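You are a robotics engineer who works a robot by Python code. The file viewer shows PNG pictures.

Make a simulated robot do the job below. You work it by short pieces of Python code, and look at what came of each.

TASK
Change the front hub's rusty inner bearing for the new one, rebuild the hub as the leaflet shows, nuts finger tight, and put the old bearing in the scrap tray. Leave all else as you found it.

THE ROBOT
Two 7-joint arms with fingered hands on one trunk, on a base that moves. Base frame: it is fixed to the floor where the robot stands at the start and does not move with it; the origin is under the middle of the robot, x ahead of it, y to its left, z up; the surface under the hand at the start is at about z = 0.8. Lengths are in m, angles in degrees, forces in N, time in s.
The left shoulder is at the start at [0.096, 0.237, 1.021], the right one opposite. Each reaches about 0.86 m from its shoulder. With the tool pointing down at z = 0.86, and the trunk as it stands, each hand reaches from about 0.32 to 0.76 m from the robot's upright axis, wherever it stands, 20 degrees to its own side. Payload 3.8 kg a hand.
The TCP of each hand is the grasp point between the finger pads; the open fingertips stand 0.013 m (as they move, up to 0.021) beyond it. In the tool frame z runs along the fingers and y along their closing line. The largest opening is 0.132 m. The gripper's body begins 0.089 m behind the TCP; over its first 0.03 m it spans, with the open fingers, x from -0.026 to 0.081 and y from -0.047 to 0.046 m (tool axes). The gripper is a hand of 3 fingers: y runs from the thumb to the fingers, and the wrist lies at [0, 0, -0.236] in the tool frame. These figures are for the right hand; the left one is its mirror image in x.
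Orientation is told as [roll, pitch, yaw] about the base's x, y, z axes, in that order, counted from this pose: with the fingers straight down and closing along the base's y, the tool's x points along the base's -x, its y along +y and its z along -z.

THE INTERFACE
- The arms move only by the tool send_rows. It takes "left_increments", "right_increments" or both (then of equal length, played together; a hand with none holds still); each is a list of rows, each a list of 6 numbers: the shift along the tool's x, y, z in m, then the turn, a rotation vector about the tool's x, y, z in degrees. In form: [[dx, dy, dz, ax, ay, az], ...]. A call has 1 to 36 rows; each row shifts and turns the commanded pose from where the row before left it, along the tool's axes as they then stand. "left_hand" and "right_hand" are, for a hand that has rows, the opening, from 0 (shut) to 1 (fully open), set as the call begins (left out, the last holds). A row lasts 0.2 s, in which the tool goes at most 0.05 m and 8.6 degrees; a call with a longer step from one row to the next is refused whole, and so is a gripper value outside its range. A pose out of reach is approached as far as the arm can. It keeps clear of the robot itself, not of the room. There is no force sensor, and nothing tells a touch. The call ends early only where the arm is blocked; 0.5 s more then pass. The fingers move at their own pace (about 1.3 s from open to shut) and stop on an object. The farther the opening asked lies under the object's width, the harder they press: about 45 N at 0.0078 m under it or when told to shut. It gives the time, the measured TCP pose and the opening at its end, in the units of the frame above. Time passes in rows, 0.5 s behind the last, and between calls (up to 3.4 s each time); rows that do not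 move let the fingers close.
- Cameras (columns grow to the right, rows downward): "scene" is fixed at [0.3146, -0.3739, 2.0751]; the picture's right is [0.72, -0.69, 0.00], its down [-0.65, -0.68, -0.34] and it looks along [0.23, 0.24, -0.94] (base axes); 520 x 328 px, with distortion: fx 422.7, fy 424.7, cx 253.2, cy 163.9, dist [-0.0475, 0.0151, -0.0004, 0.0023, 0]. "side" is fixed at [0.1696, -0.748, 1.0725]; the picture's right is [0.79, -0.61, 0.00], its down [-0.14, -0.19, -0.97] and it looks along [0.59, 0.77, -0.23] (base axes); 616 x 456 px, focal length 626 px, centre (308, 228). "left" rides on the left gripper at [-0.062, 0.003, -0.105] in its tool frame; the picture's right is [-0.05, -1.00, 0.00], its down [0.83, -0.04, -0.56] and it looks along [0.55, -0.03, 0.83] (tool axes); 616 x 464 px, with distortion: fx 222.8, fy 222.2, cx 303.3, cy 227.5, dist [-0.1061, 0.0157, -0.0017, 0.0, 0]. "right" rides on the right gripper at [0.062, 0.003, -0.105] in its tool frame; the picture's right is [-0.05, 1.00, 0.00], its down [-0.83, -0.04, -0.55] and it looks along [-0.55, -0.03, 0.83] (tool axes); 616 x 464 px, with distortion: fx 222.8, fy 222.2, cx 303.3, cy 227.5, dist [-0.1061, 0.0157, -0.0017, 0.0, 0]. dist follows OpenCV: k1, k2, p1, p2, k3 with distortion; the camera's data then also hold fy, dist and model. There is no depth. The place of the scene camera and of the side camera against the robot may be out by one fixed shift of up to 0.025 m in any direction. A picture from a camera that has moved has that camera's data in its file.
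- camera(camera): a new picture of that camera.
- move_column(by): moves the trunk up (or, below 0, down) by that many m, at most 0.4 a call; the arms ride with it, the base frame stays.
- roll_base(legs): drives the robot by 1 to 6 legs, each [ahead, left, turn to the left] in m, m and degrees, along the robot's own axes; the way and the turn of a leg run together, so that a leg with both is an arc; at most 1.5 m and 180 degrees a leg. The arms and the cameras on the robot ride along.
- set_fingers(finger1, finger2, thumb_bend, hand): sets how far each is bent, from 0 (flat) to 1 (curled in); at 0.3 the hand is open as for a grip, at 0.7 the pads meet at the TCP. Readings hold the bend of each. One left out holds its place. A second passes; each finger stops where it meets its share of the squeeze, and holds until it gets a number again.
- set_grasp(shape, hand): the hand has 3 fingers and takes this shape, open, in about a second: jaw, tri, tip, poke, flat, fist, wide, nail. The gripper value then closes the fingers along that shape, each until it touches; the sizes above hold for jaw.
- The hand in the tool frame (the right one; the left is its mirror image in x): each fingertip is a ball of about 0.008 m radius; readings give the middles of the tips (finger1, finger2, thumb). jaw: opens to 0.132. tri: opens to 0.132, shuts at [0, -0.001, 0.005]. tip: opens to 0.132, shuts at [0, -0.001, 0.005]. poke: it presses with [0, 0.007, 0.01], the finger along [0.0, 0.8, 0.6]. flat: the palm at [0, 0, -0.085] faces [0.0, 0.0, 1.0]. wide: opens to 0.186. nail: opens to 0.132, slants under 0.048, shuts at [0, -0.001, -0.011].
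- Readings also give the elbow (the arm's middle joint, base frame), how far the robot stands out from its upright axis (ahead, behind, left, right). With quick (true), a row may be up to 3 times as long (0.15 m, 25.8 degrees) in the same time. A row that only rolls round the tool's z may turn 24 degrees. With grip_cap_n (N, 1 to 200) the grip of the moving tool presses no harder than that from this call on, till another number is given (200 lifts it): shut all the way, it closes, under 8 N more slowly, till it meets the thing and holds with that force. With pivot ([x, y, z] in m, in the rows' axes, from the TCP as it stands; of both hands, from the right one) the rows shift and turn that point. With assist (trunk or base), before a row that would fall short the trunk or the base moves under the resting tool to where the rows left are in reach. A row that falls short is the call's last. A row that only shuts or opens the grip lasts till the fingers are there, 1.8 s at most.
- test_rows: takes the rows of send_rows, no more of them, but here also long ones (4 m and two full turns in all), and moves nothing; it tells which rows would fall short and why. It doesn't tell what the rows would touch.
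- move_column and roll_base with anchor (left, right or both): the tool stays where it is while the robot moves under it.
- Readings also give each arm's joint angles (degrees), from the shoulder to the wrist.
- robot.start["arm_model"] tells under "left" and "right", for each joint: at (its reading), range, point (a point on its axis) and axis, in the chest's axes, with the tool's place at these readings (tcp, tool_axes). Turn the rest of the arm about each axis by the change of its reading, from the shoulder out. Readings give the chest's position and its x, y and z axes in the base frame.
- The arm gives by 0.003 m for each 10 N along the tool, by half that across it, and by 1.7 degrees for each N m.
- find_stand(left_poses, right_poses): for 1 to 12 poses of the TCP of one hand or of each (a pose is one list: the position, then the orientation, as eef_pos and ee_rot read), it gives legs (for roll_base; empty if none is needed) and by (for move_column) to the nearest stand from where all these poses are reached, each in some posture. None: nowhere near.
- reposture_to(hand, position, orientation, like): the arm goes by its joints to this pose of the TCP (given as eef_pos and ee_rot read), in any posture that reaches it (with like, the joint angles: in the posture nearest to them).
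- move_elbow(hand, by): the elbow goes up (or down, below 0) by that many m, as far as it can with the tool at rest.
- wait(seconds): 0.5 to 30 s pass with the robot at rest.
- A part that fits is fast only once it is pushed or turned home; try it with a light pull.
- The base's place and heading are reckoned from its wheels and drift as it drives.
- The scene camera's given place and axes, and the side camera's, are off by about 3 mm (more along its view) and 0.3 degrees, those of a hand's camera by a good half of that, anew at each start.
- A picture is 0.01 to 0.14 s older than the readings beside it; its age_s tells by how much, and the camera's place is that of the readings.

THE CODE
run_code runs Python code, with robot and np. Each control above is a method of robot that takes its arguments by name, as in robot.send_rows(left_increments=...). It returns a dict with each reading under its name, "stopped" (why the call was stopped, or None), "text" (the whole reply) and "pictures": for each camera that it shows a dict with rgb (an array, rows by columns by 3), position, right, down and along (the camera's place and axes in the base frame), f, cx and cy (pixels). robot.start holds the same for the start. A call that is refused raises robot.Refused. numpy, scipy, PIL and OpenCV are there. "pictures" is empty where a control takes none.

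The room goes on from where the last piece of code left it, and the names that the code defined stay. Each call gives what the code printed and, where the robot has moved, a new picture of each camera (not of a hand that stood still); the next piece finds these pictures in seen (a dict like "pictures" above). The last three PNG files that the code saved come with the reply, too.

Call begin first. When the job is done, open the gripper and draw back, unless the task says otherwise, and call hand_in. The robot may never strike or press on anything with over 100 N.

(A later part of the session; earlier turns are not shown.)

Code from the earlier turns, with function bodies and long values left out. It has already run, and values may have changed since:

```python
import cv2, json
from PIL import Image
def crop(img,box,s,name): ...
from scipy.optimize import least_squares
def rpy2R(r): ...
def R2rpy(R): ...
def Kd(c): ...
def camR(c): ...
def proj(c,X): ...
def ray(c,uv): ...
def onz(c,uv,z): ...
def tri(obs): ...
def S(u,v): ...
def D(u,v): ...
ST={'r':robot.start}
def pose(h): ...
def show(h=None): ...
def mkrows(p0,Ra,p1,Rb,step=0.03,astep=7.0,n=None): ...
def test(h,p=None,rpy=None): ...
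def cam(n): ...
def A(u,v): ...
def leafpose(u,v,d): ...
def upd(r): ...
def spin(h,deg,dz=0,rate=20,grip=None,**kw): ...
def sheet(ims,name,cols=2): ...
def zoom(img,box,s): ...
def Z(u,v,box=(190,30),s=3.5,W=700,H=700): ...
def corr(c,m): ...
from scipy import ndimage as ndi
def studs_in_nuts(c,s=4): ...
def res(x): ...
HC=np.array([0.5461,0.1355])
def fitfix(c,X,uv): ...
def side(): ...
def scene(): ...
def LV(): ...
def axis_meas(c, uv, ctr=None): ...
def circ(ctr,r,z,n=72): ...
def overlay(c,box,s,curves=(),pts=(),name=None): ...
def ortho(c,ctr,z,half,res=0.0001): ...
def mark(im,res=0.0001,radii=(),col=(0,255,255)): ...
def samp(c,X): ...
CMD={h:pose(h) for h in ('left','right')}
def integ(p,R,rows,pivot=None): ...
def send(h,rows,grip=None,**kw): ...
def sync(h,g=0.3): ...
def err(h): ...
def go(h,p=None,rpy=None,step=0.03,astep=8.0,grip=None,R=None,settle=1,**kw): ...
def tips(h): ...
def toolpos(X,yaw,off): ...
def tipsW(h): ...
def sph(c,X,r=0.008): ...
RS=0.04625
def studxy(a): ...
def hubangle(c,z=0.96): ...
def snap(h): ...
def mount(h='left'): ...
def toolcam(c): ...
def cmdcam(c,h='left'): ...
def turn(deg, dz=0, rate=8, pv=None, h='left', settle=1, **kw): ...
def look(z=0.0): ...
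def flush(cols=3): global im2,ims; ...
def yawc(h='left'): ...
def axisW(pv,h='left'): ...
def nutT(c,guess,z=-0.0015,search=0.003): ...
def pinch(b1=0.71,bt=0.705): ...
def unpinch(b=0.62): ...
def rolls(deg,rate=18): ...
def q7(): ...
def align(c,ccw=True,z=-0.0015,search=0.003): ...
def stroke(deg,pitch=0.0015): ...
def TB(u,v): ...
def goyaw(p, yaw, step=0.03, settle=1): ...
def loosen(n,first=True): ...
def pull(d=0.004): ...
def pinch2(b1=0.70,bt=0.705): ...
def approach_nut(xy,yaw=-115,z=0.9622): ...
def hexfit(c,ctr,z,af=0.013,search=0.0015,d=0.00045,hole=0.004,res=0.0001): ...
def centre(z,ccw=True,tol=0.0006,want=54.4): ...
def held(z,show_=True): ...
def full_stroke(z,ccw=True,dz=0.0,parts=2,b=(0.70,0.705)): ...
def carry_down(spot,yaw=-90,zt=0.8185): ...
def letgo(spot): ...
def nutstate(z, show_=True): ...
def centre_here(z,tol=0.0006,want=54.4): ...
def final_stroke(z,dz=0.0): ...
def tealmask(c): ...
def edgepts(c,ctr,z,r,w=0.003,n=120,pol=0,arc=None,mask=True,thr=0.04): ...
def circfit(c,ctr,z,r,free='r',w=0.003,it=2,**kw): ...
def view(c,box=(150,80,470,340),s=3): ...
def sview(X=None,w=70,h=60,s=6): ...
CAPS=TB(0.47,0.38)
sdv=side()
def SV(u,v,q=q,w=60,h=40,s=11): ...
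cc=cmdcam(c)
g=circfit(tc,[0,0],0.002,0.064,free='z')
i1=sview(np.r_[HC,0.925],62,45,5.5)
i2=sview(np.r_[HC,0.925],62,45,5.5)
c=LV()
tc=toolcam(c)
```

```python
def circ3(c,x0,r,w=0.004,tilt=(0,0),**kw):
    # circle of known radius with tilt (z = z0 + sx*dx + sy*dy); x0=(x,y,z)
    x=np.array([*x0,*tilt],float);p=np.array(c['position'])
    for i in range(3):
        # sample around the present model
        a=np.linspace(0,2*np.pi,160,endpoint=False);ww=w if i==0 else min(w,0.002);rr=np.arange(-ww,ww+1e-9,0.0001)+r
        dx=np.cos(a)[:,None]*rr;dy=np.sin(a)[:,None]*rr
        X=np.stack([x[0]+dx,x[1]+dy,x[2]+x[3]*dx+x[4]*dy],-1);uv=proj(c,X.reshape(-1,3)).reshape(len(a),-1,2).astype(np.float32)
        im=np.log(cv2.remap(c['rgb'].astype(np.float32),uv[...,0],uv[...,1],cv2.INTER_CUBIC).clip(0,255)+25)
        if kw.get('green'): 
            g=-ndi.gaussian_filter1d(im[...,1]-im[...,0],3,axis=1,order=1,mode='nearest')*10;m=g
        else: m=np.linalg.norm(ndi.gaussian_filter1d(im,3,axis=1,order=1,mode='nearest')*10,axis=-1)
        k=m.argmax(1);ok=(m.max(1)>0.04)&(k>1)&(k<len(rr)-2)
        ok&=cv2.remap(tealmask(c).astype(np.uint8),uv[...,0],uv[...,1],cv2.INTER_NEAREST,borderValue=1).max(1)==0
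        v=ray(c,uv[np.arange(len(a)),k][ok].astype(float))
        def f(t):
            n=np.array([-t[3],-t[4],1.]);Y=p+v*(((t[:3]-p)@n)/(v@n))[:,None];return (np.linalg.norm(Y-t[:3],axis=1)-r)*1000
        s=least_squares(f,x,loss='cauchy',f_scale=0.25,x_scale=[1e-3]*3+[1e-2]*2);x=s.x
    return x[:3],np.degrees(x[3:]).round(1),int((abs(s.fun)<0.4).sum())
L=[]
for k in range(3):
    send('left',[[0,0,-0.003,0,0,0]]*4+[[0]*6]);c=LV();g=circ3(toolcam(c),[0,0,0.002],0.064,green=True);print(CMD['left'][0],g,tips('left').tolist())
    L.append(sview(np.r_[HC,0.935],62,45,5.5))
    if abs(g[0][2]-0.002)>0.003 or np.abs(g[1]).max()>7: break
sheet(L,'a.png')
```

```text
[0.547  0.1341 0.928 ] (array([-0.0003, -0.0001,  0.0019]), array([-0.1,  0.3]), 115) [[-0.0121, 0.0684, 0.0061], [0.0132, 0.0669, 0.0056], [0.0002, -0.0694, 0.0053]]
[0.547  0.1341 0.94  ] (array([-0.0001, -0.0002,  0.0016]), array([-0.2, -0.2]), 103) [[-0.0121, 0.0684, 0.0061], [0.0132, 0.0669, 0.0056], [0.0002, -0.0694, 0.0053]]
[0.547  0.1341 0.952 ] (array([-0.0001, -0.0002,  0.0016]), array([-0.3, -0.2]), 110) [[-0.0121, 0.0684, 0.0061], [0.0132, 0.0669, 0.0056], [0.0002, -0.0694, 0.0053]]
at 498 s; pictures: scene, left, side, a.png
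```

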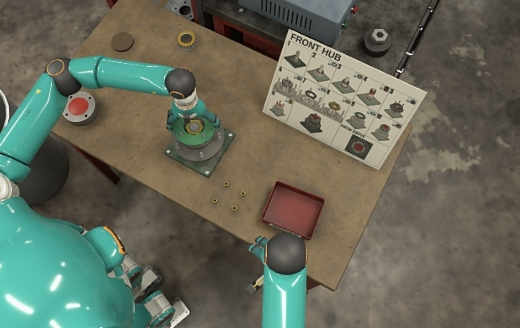

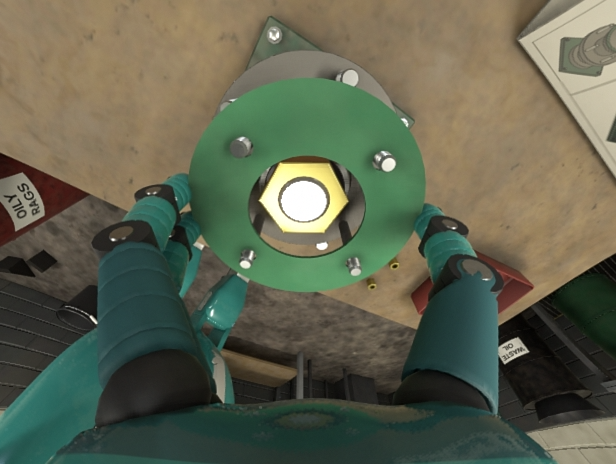

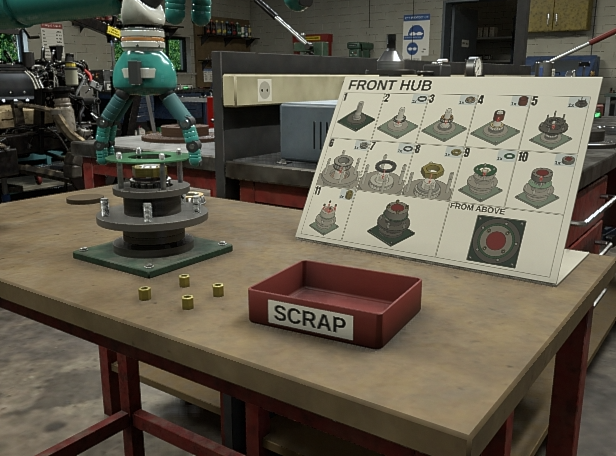

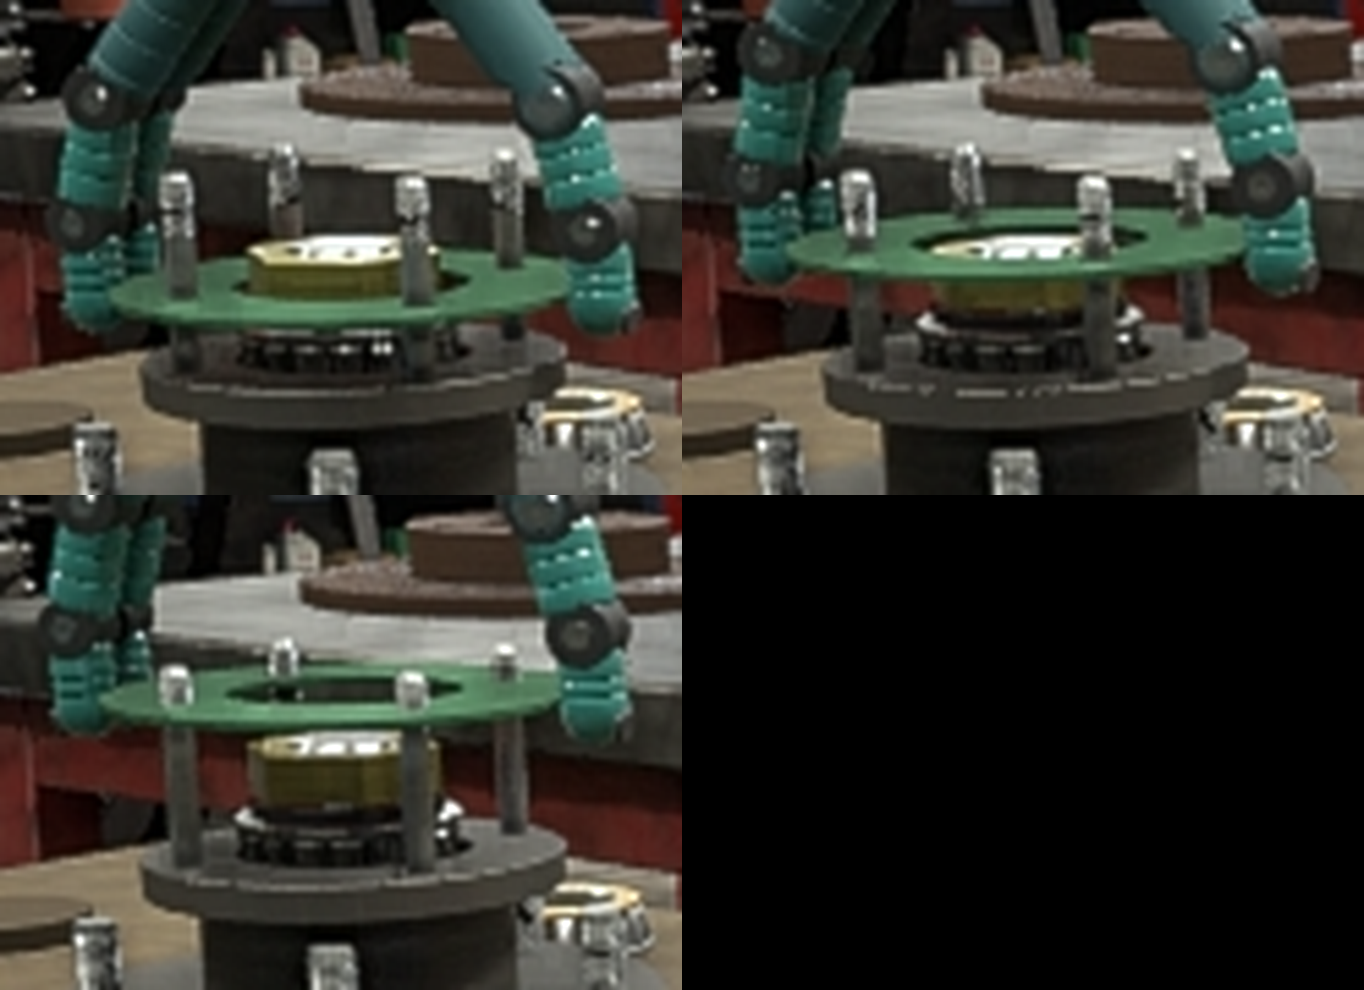

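```python
send('left',[[0,0,-0.003,0,0,0]]*5+[[0,0,-0.01,0,0,0]]*2+[[0]*6]);c=LV();print(CMD['left'][0],circ3(toolcam(c),[0,0,0.002],0.064,green=True));gask_img=c
CAPC=np.array([0.3367,0.5021])
go('left',[*CAPC,0.987],step=0.02,settle=0)
go('left',[*CAPC,0.855],step=0.015,settle=2)
c=LV();print(circ3(toolcam(c),[0,0,0.002],0.064,green=True));Image.fromarray(view(c)).save('a.png')
```

```text
[0.547  0.1341 0.987 ] (array([-0.0001, -0.0002,  0.0016]), array([-0.4, -0.1]), 112)
(array([-0.0001, -0.0005,  0.0014]), array([-1.4, -0.9]), 118)
at 507 s; pictures: scene, left, side, a.png
```

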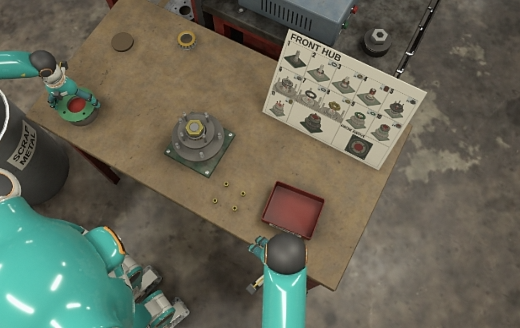

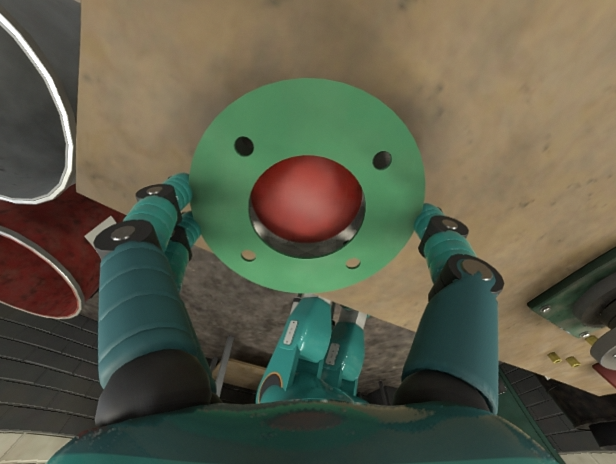

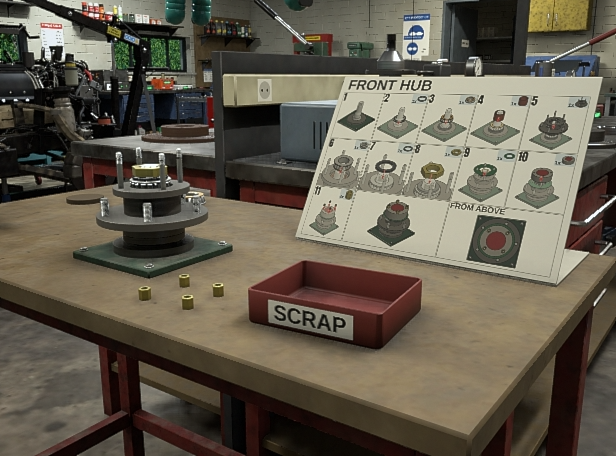

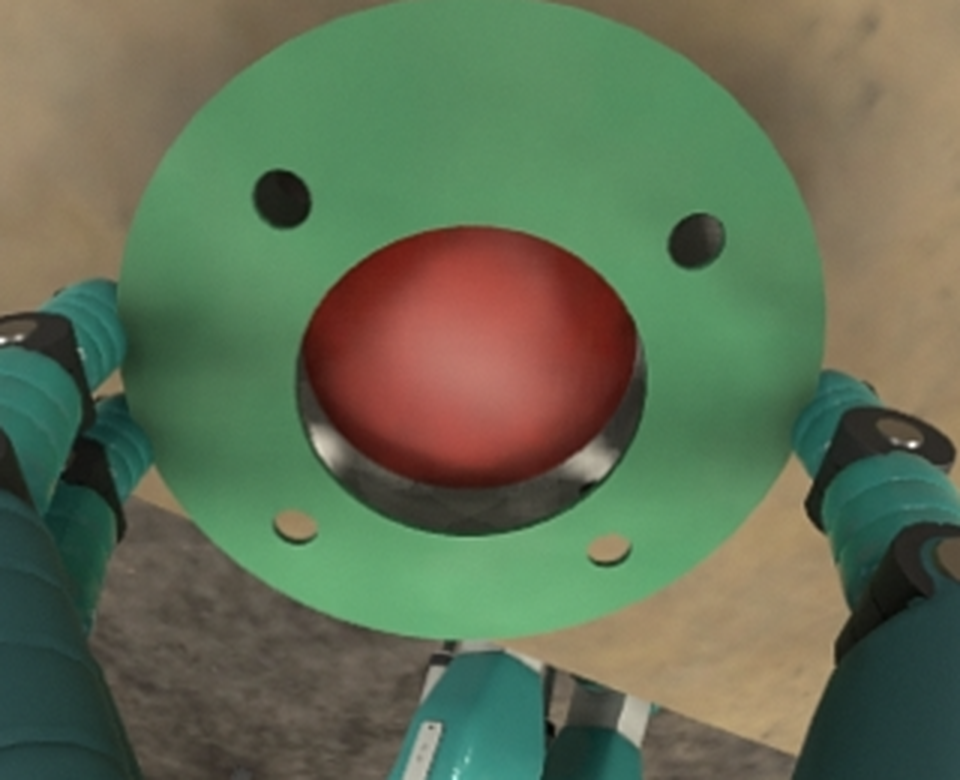

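```python
go('left',[*CAPC,0.8395],step=0.004,settle=2);c=LV();print(err('left'),circ3(toolcam(c),[0,0,0.002],0.064,green=True))
send('left',[[0]*6]*3,grip=0.70);send('left',[[0]*6]*2,grip=0.82);c=LV();print(err('left'),circ3(toolcam(c),[0,0,0.002],0.064,green=True))
go('left',[*CAPC,0.90],step=0.015,settle=2);c=LV();print(circ3(cmdcam(c),[*CAPC,0.838],0.064,green=True));Image.fromarray(view(c,(150,20,470,280))).save('a.png')
go('left',[*CAPC,1.0],step=0.04,settle=0)
upd(robot.set_grasp(shape='jaw',hand='left'))
go('left',[HC[0],HC[1],1.0],step=0.04,settle=2)
c=LV();cc=cmdcam(c)
print('spindle',circfit(cc,HC,0.9355,0.0135,w=0.0012,pol=-1),'nut',hexfit(cc,HC,0.9355,af=0.046,search=0.003,hole=0.015,res=0.0002,d=0.0007))
def studfit(c,a0,z=0.96,ctr=None):
    ctr=HC if ctr is None else np.array(ctr);out=[]
    for k in range(4):
        a=np.radians(a0+90*k);xy=ctr+RS*np.array([np.cos(a),np.sin(a)])
        # brightest disc first, then its edge
        im=ortho(c,xy,z,0.009,0.0002).astype(np.float32).mean(-1);n=im.shape[0];yy,xx=np.mgrid[:n,:n]-(n-1)/2
        rr=np.hypot(*(np.mgrid[:41,:41]-20))*0.0002;ker=(rr<0.0025)/(rr<0.0025).sum()-((rr>0.003)&(rr<0.0038))/((rr>0.003)&(rr<0.0038)).sum()
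        m=cv2.filter2D(im,-1,ker.astype(np.float32));k0=(rr<0.0022)/(rr<0.0022).sum();sd_=np.sqrt(np.clip(cv2.filter2D(im*im,-1,k0.astype(np.float32))-cv2.filter2D(im,-1,k0.astype(np.float32))**2,0,None))
        m=(m-2.5*sd_);m[np.hypot(xx,yy)*0.0002>0.005]=-1e9;i,j=np.unravel_index(m.argmax(),m.shape)
        g=xy-np.array([yy[i,j],xx[i,j]])*0.0002
        r=circfit(c,g,z,0.0029,w=0.0009,n=30,pol=-1,free='',mask=False)
        out.append(r[0][:2] if r else g)
    out=np.array(out);m=out.mean(0);d=out-m
    ang=(np.degrees(np.arctan2(d[:,1],d[:,0]))-90*np.arange(4)-a0+180)%360-180+a0
    return m,ang.round(1),np.linalg.norm(d,axis=1).round(4)
print(studfit(cc,-3))
```

```text
(array([0.3, 0.6, 0.4]), array([ 0.2, -0.1, -0.3])) (array([-0.0001, -0.0005,  0.0008]), array([-0.4,  0.1]), 127)
(array([ 0.8,  1.3, -0.8]), array([ 0.2,  0.1, -0.3])) (array([-0.0001, -0.0005,  0.0003]), array([-0.4,  0.4]), 146)
(array([0.3371, 0.5015, 0.8381]), array([ 0.4, -0.4]), 144)
spindle (array([0.5455, 0.1338, 0.9355, 0.0137]), 119) nut (array([0.546 , 0.1343]), 48.7, 15.0)
(array([0.5474, 0.1339]), array([-2.4, -2.5, -2.1, -2.3]), array([0.0466, 0.0465, 0.0467, 0.0463]))
at 518 s; pictures: scene, left, side, a.png
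```

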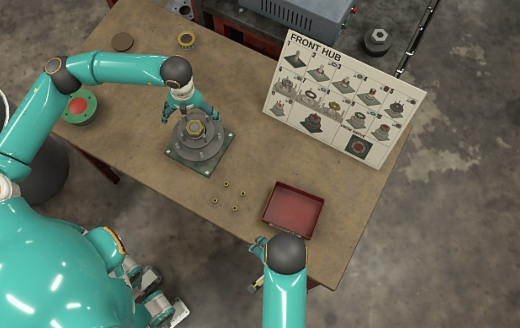

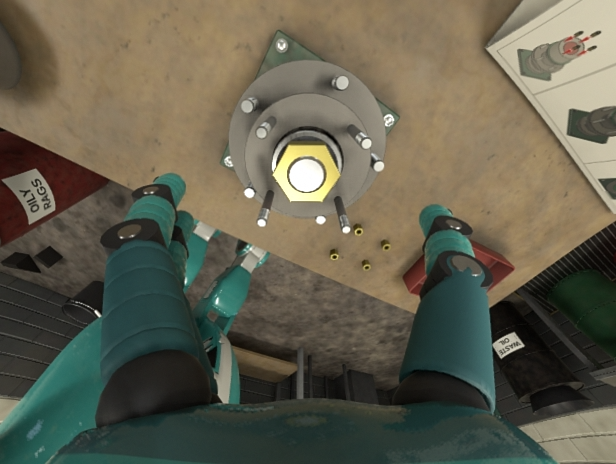

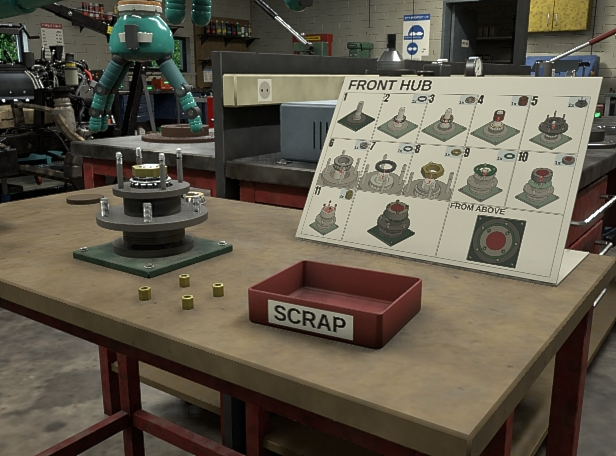

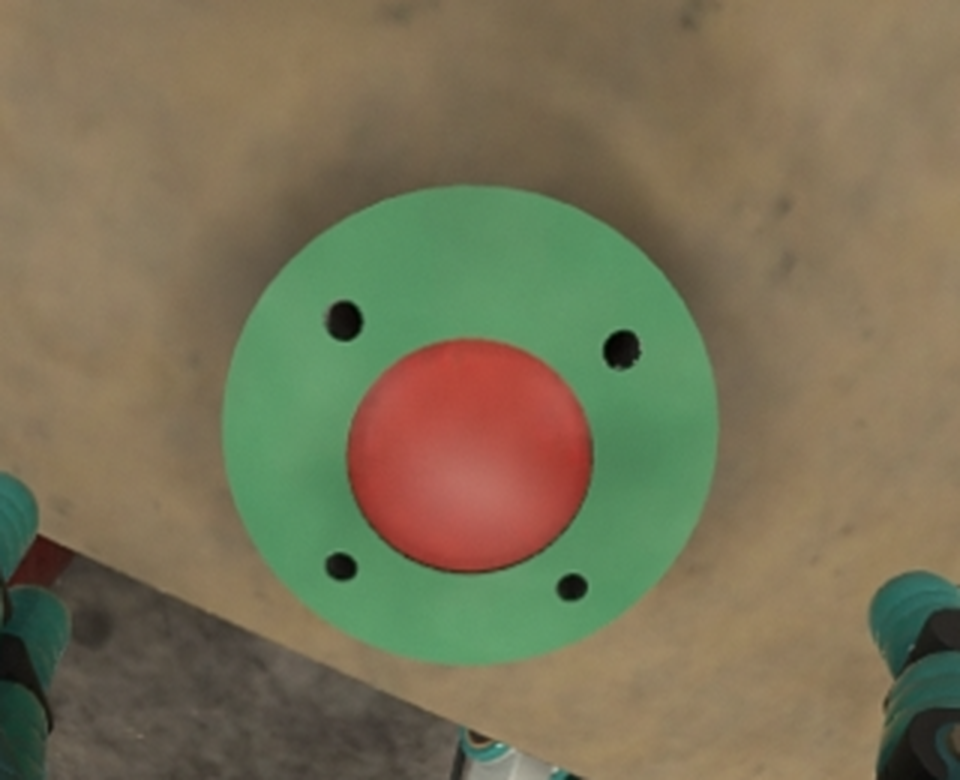

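```python
SP=np.array([0.5460,0.1342])
goyaw([*SP,0.99],-42.8,settle=0);send('left',[[0]*6]*2,grip=0.48,grip_cap_n=25)
c=LV();cc=cmdcam(c);print('spindle',circfit(cc,SP,0.9355,0.0137,w=0.0012,pol=-1),studfit(cc,-3))
go('left',[*SP,0.9345],step=0.007,settle=2);print(err('left'),tips('left').tolist())
def bignut(c,z): 
    tc=toolcam(c);return hexfit(tc,[0,0],z,af=0.046,search=0.003,hole=0.0152,res=0.0002,d=0.0007)
c=LV();print(bignut(c,-0.001),circfit(toolcam(c),[0,0],-0.001,0.0137,w=0.0012,pol=-1,free='z'))
Image.fromarray(view(c,(190,110,430,340),4)).save('a.png');Image.fromarray(sview(np.r_[HC,0.94],55,45,9)).save('b.png')
```

```text
spindle (array([0.5459, 0.1346, 0.9355, 0.0151]), 43) (array([0.5469, 0.1358]), array([-2.6, -2.4, -2.7, -2.5]), array([0.0467, 0.0465, 0.0467, 0.0465]))
(array([-0.8,  0.9, -0.8]), array([ 0.3, -0.1, -0.1])) [[-0.0123, 0.0391, 0.0045], [0.0117, 0.0386, 0.005], [-0.0009, -0.0404, 0.0041]]
(array([0.0012, 0.0014]), 29.5, 11.7) (array([ 0.0017,  0.0011, -0.0013,  0.0137]), 88)
at 524 s; pictures: scene, left, side, a.png, b.png
```

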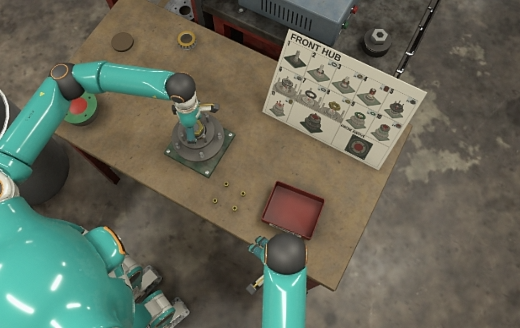

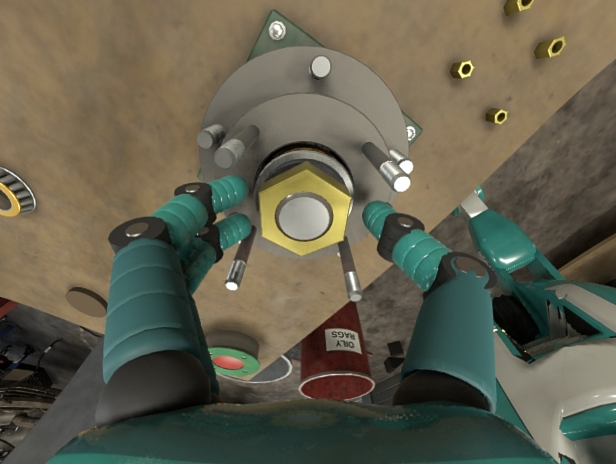

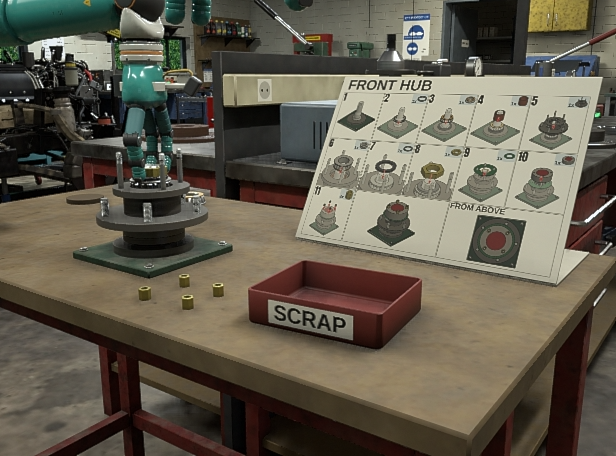

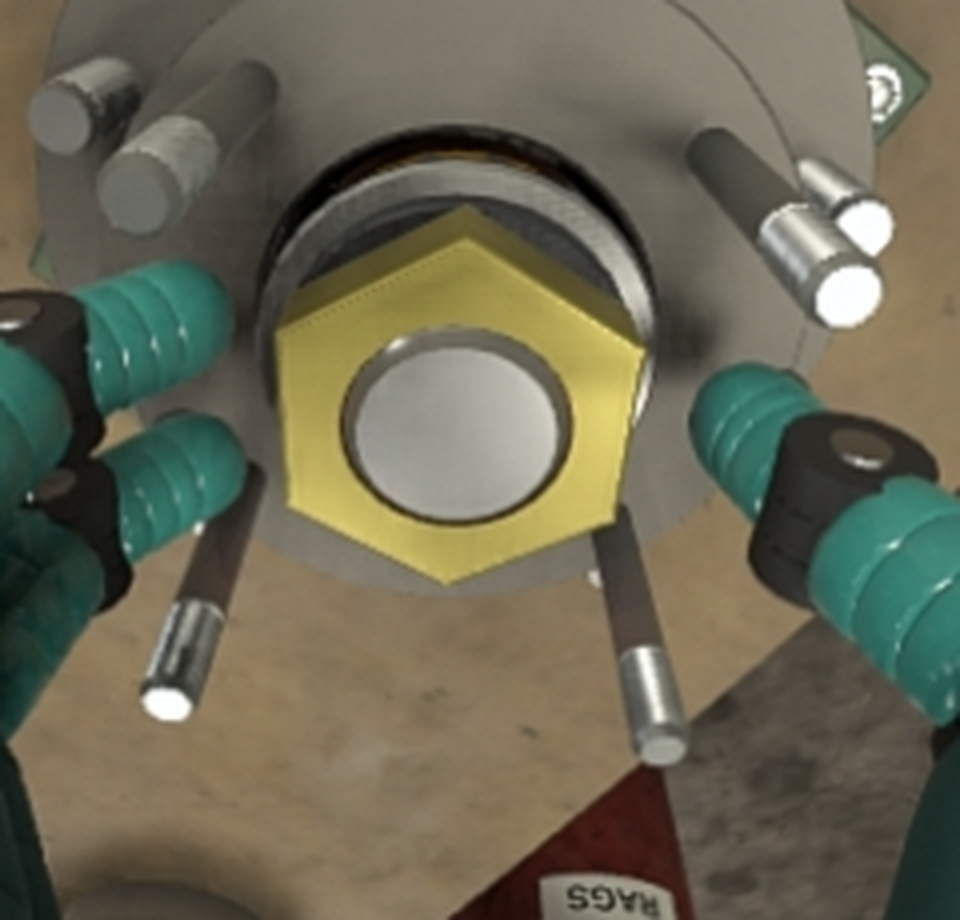

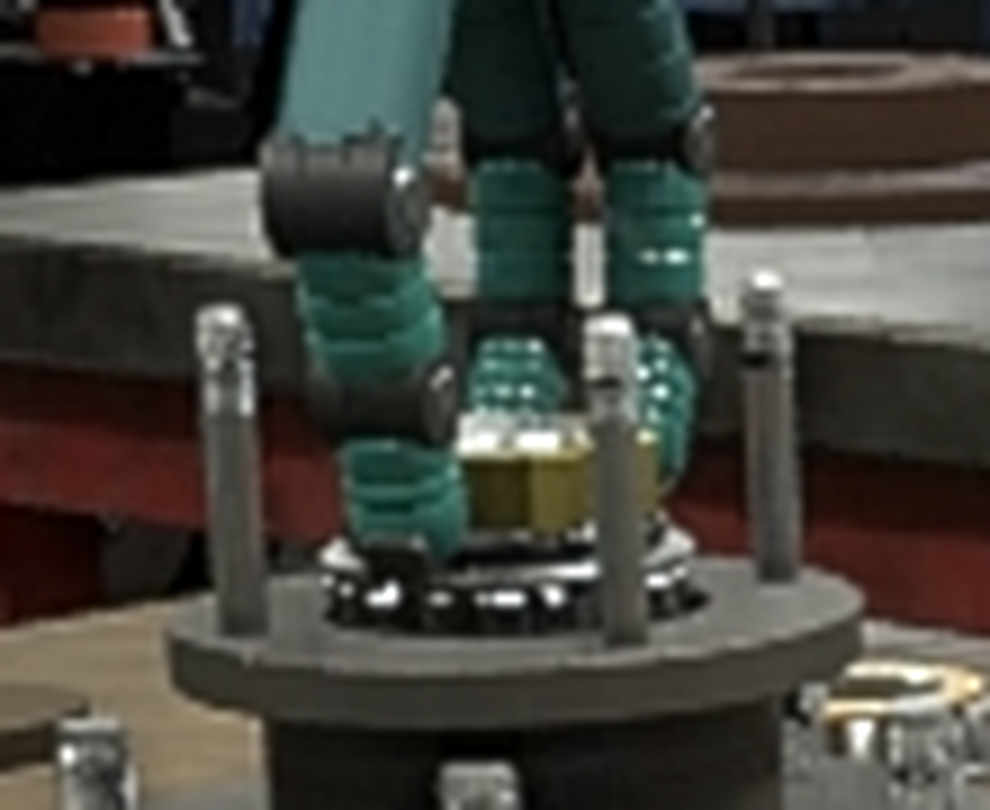

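```python
PB=[0,-0.0004,0]
send('left',[[0.0012,0.0016,0,0,0,0]]+[[0]*6]*2)
send('left',[[0]*6]*5,grip=0.25,grip_cap_n=25);c=LV();print(err('left'),tips('left').tolist(),ST['r']['left_grip_width'],bignut(c,-0.001))
L=[view(c,(190,110,430,340),2.5)]
for d in (16,24):
    send('left',rolls(d,8)+[[0]*6],pivot=PB);c=LV();print(d,err('left'),tips('left').tolist(),bignut(c,-0.001));L.append(view(c,(190,110,430,340),2.5))
sheet(L,'a.png')
```

```text
(array([-1.3,  0.3, -0.8]), array([ 0.2, -0.3, -0.2])) [[-0.0118, 0.0274, 0.0052], [0.0127, 0.0278, 0.0049], [0.0, -0.0295, 0.0034]] 0.0419 (array([0.0007, 0.    ]), 30.6, 11.2)
16 (array([-1.2,  0. , -0.6]), array([ 0.4,  0. , -1.1])) [[-0.0118, 0.0274, 0.0052], [0.0117, 0.0293, 0.0052], [-0.0003, -0.0289, 0.0043]] (array([ 0.0007, -0.0001]), 32.1, 13.3)
24 (array([-1.7, -1.9,  1.6]), array([ 0.8,  0.4, -1.7])) [[-0.0115, 0.0249, 0.0052], [0.0115, 0.0241, 0.005], [0.0, -0.0252, 0.0033]] (array([-0.0006,  0.0007]), 43.0, 14.5)
at 529 s; pictures: scene, left, side, a.png
```

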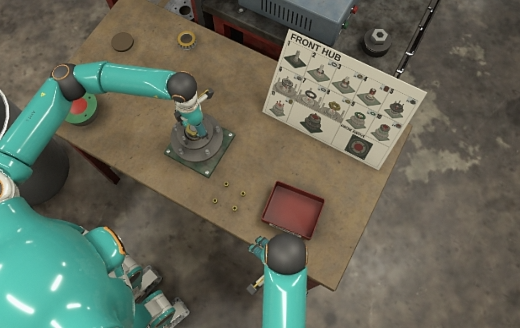

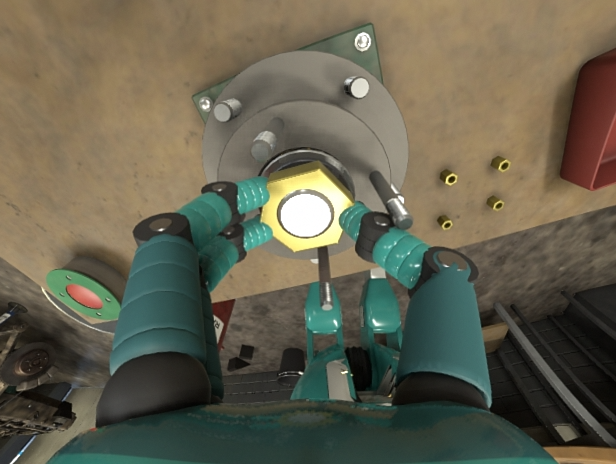

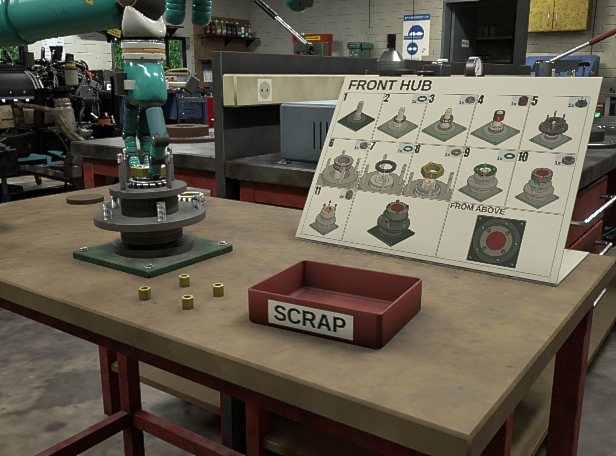

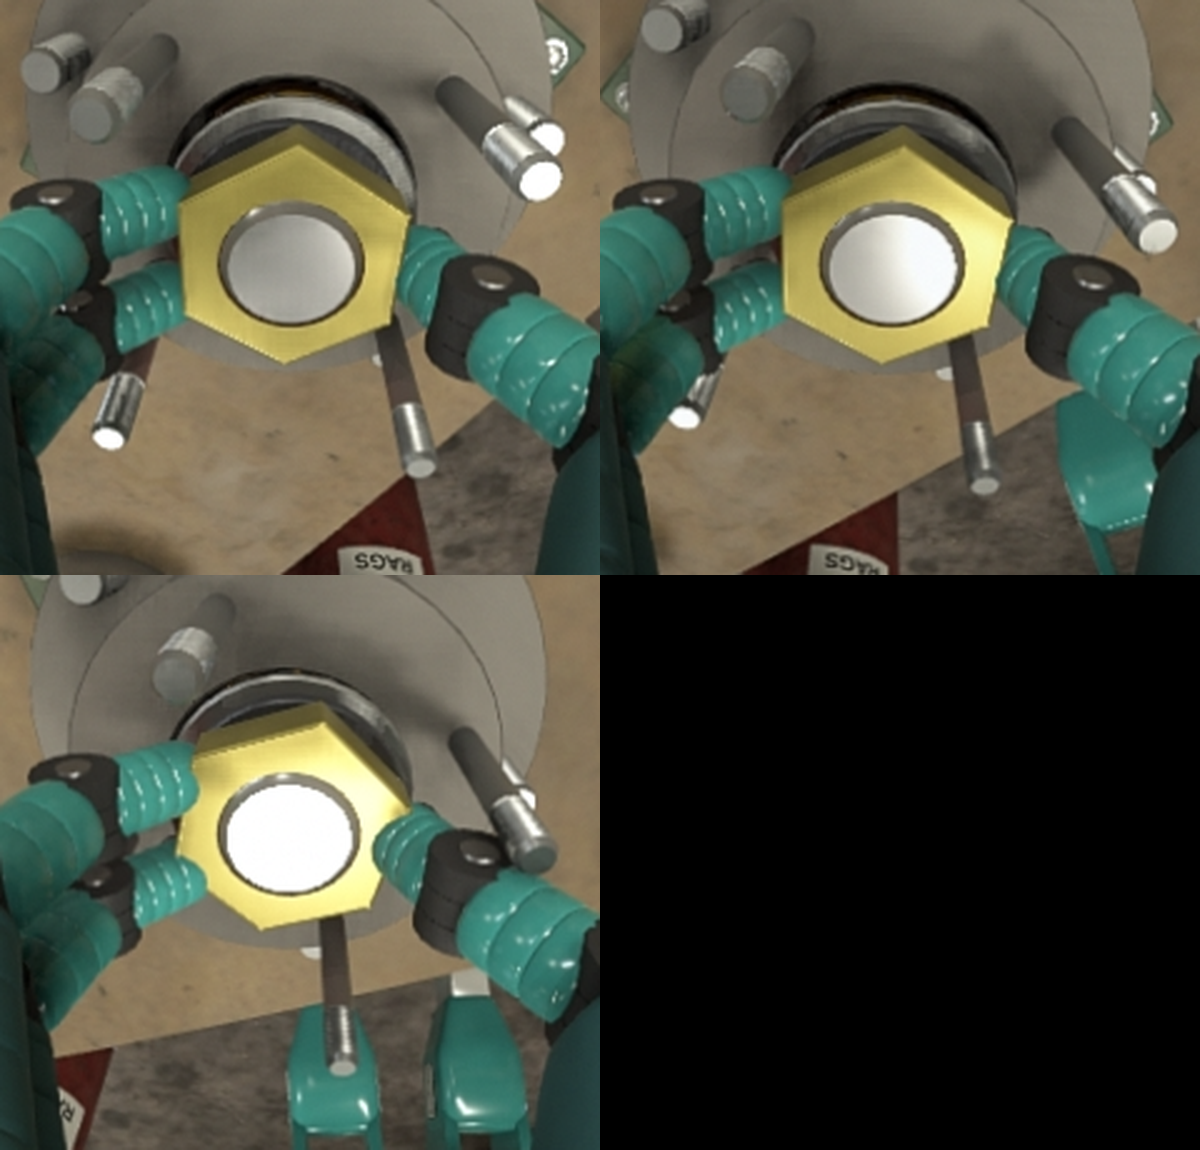

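```python
print(circfit(toolcam(c),[0,0],-0.001,0.0137,w=0.0012,pol=-1,free='z'))
i1=sview(np.r_[HC,0.935],40,35,8)
send('left',[[0]*6]*3,grip=0.48);c=LV();print(err('left'),tips('left').tolist(),bignut(c,-0.001),circfit(toolcam(c),[0,0],-0.001,0.0137,w=0.0012,pol=-1,free='z'))
sheet([i1,sview(np.r_[HC,0.935],40,35,8)],'a.png');Image.fromarray(view(c,(190,110,430,340),4)).save('b.png')
```

```text
(array([0.0011, 0.0005, 0.0007, 0.0137]), 119)
(array([ 0.9, -0.9,  0.5]), array([ 0.2, -0.1, -0.5])) [[-0.0127, 0.0361, 0.005], [0.0117, 0.0346, 0.0058], [0.0003, -0.0389, 0.0038]] (array([ 0.0015, -0.0005]), 44.7, 15.0) (array([ 0.0017, -0.0006, -0.0017,  0.0137]), 88)
at 531 s; pictures: scene, left, side, a.png, b.png
```

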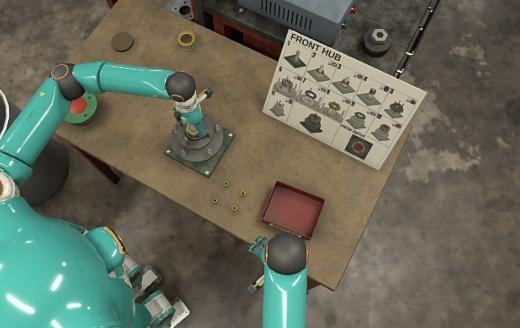

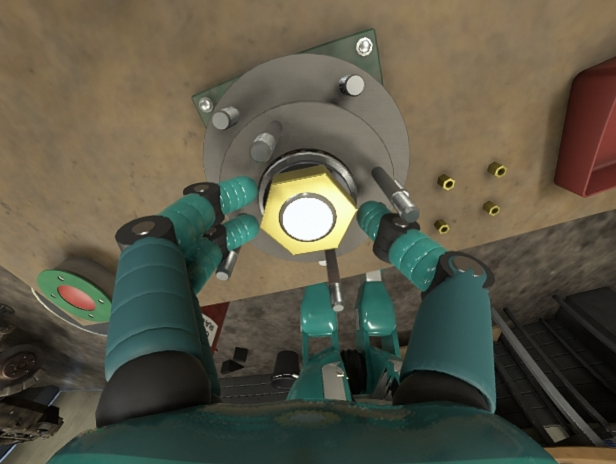

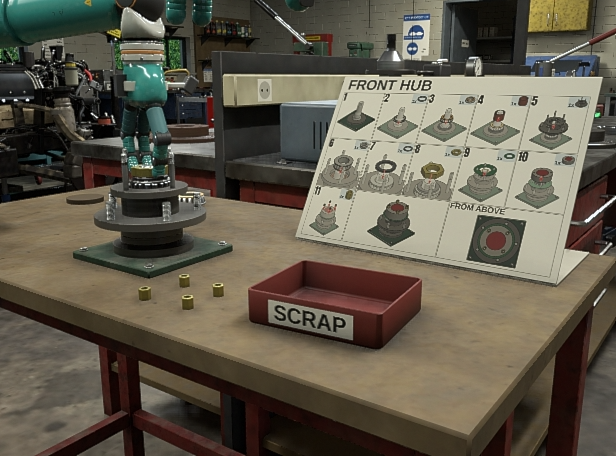

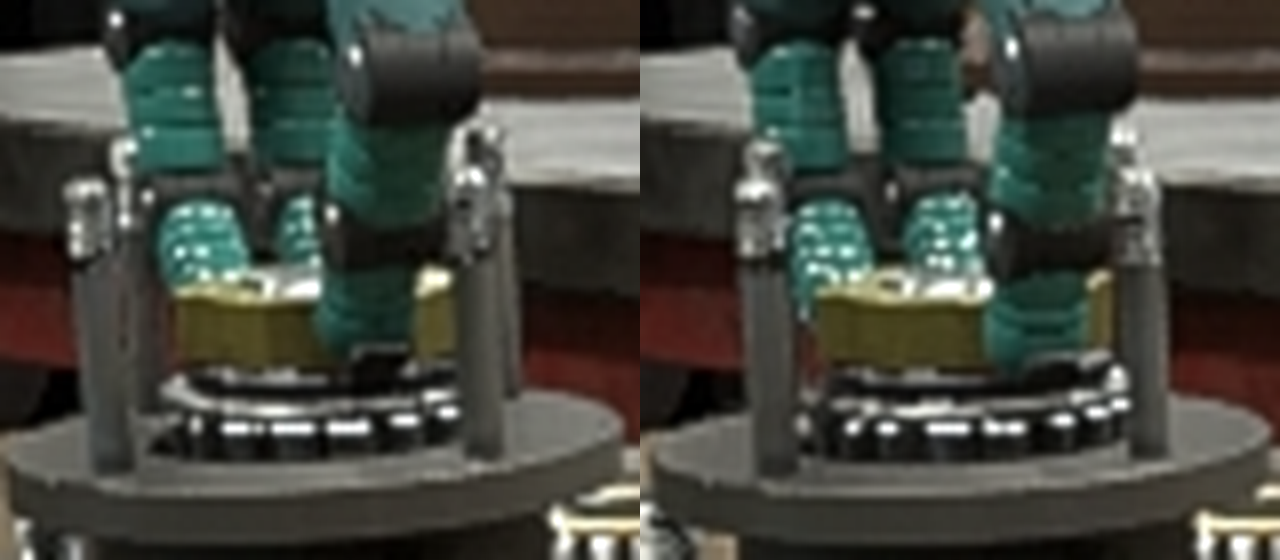

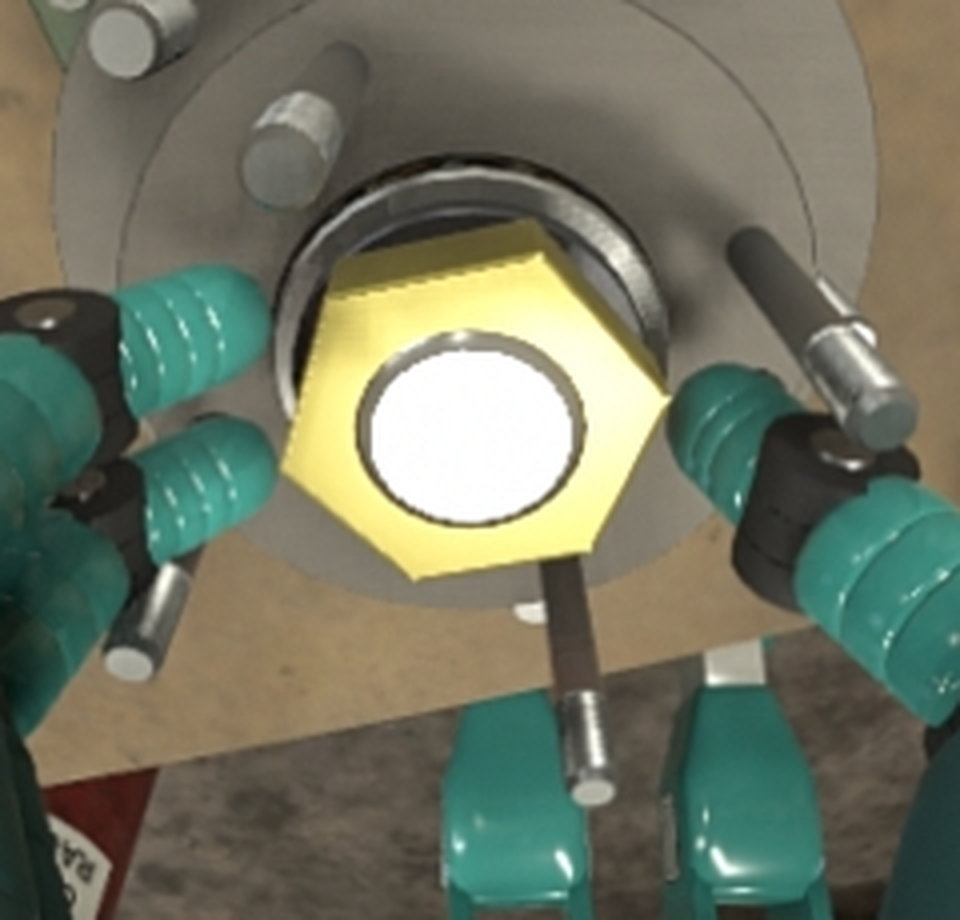

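```python
def spin_z(c): 
    r=circfit(toolcam(c),[0.0005,0],-0.002,0.0137,w=0.0012,pol=-1,free='z');return r[0][:3].round(4),r[1]
send('left',rolls(-14,8)+[[0.001,0,0.0015,0,0,0]]+[[0]*6]*2,pivot=PB);c=LV();print(err('left'),bignut(c,-0.003),spin_z(c))
send('left',[[0]*6]*5,grip=0.25,grip_cap_n=25);c=LV();print(err('left'),tips('left').tolist(),ST['r']['left_grip_width'],bignut(c,-0.003),spin_z(c))
L=[view(c,(190,110,430,340),2.5)]
for d in (16,24,32):
    send('left',rolls(d,8)+[[0]*6],pivot=PB);c=LV();b=bignut(c,-0.003);print(d,err('left'),tips('left').tolist(),b,spin_z(c));L.append(view(c,(190,110,430,340),2.5))
    if abs(b[1]-30)>8: break
sheet(L,'a.png')
```

```text
(array([0.6, 0.8, 0.2]), array([-0. , -0.1, -0.3])) (array([-0.0009, -0.0017]), 32.1, 14.6) (array([ 0.0002, -0.002 , -0.0024]), 120)
(array([-0.6, -0.6,  1.2]), array([ 0.1, -0. , -0.3])) [[-0.0122, 0.027, 0.0038], [0.0122, 0.0279, 0.0044], [-0.0004, -0.0292, 0.0024]] 0.0425 (array([-0.0008, -0.0008]), 31.9, 15.3) (array([ 0.0002, -0.001 , -0.0025]), 120)
16 (array([-0.4, -0.9,  1.3]), array([ 0.1, -0. , -0.9])) [[-0.0121, 0.0266, 0.006], [0.0118, 0.0273, 0.0052], [0.0001, -0.031, 0.0038]] (array([-0.0005, -0.0009]), 32.0, 16.0) (array([ 0.0006, -0.0011, -0.0025]), 120)
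24 (array([0.6, 0.1, 1.4]), array([-0.1,  0.2, -0.5])) [[-0.0124, 0.0247, 0.0035], [0.0123, 0.0241, 0.0036], [-0.0002, -0.0257, 0.0019]] (array([ 0.0005, -0.0009]), 31.4, 15.3) (array([ 0.0019, -0.0011, -0.002 ]), 120)
32 (array([0.1, 1.5, 2.6]), array([ 0. , -0.1, -0.3])) [[-0.0124, 0.0247, 0.0035], [0.011, 0.0244, 0.0047], [-0.0004, -0.0267, 0.0029]] (array([ 0.0016, -0.0012]), 31.0, 15.1) (array([ 0.004 , -0.0013, -0.0004]), 120)
at 537 s; pictures: scene, left, side, a.png
```

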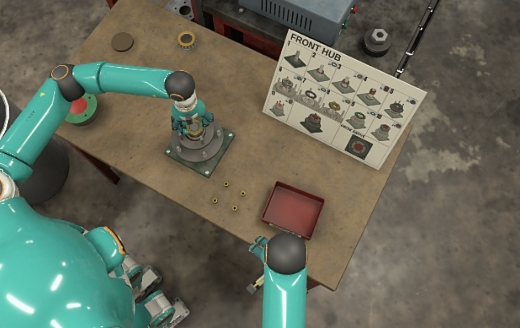

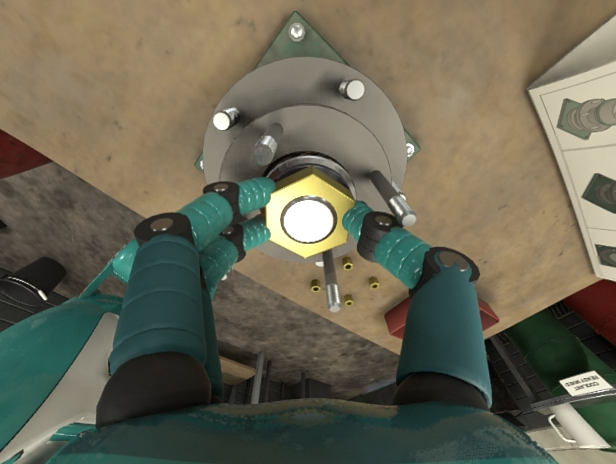

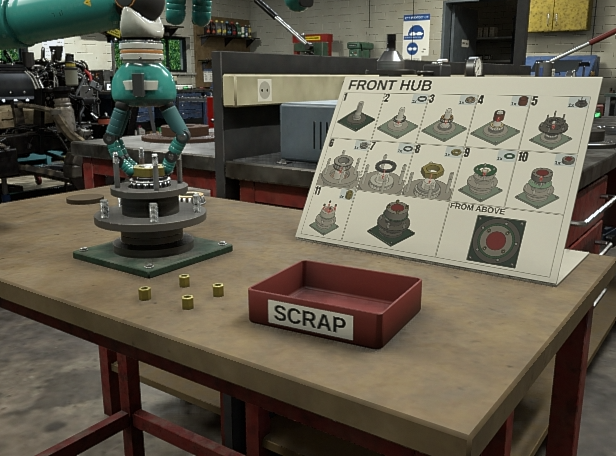

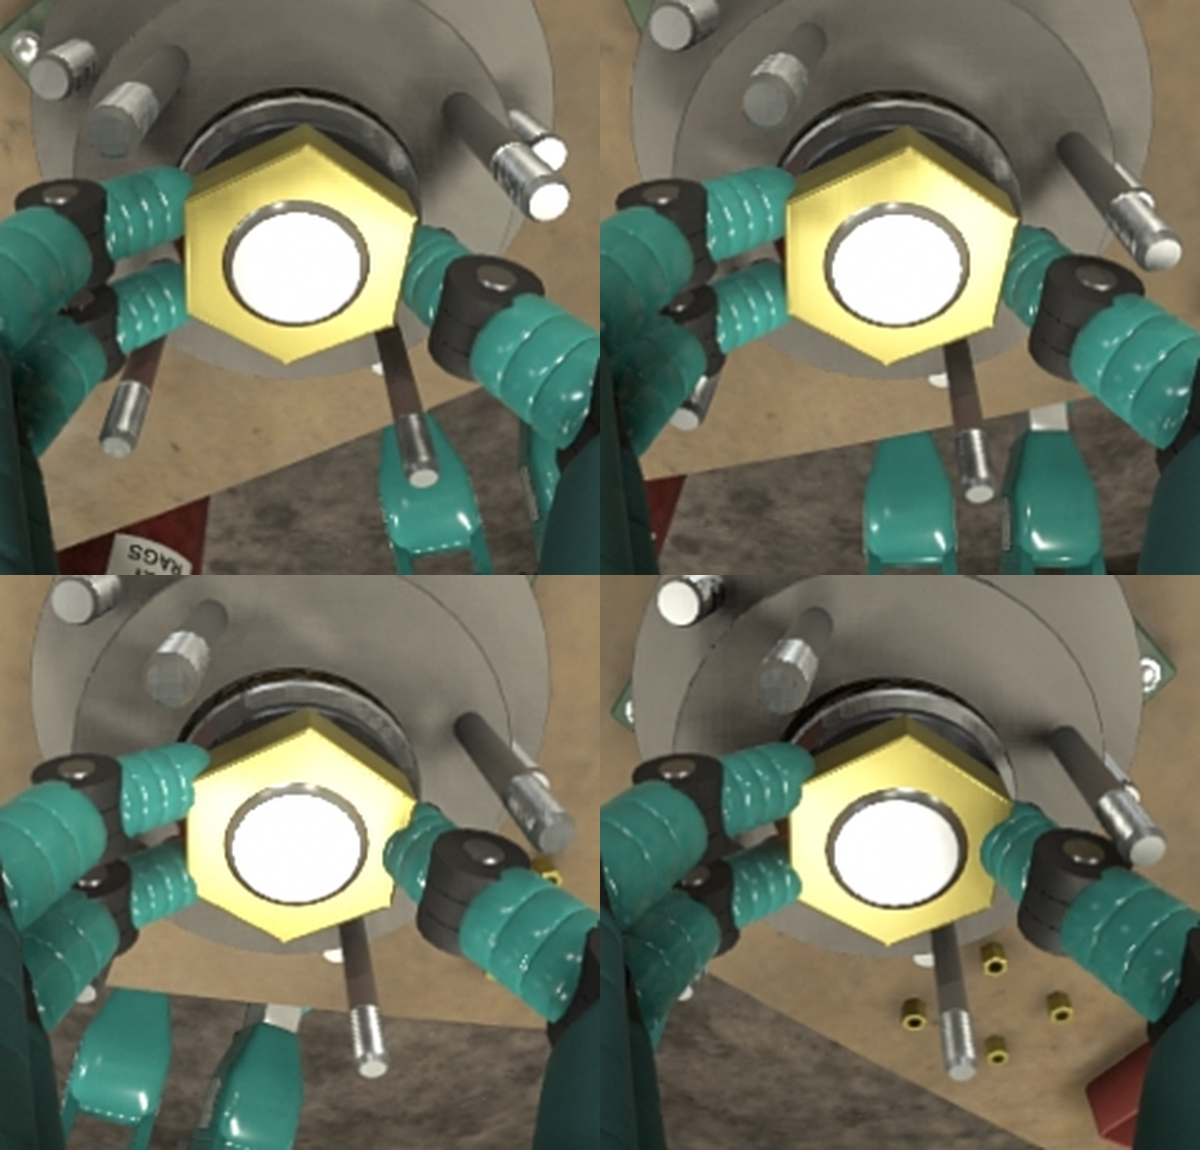

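```python
print(CMD['left'][0],yawc(),q7())
SP=np.array([0.5460,0.1349])
p,R=CMD['left'];go('left',toolpos([*SP,p[2]],yawc(),PB),grip=0.30,settle=2);c=LV();print(err('left'),tips('left').tolist(),ST['r']['left_grip_width'],bignut(c,-0.003),spin_z(c))
L=[view(c,(190,110,430,340),2.5)]
for d in (48,48,44):
    send('left',[[0,0,-0.0002,0,0,0]]+rolls(d,8)+[[0]*6],pivot=PB);c=LV();b=bignut(c,-0.003);print(d,err('left'),tips('left').tolist(),b,spin_z(c));L.append(view(c,(190,110,430,340),2.5))
    if abs(b[1]-30)>8: break
sheet(L,'a.png');Image.fromarray(sview(np.r_[HC,0.935],40,35,10)).save('b.png');print(yawc(),q7())
```

```text
[0.5446 0.1364 0.933 ] 55.20000000000005 20.3
(array([1.3, 2.1, 2.3]), array([ 0.2, -0. , -0.1])) [[-0.0118, 0.0258, 0.0041], [0.0119, 0.026, 0.0049], [0.0008, -0.0288, 0.0039]] 0.0397 (array([ 0.0025, -0.001 ]), 31.0, 15.9) (array([-0.0018, -0.0003, -0.0074]), 28)
48 (array([-2.4,  2.2,  0.4]), array([-0. ,  0.2, -0.7])) [[-0.0121, 0.0251, 0.0054], [0.0117, 0.0275, 0.0054], [0.0008, -0.0288, 0.0039]] (array([ 0.0022, -0.0007]), 46.9, 16.7) (array([-0.0037,  0.0003, -0.01  ]), 52)
103.19999999999999 67.9
at 540 s; pictures: scene, left, side, a.png, b.png
```

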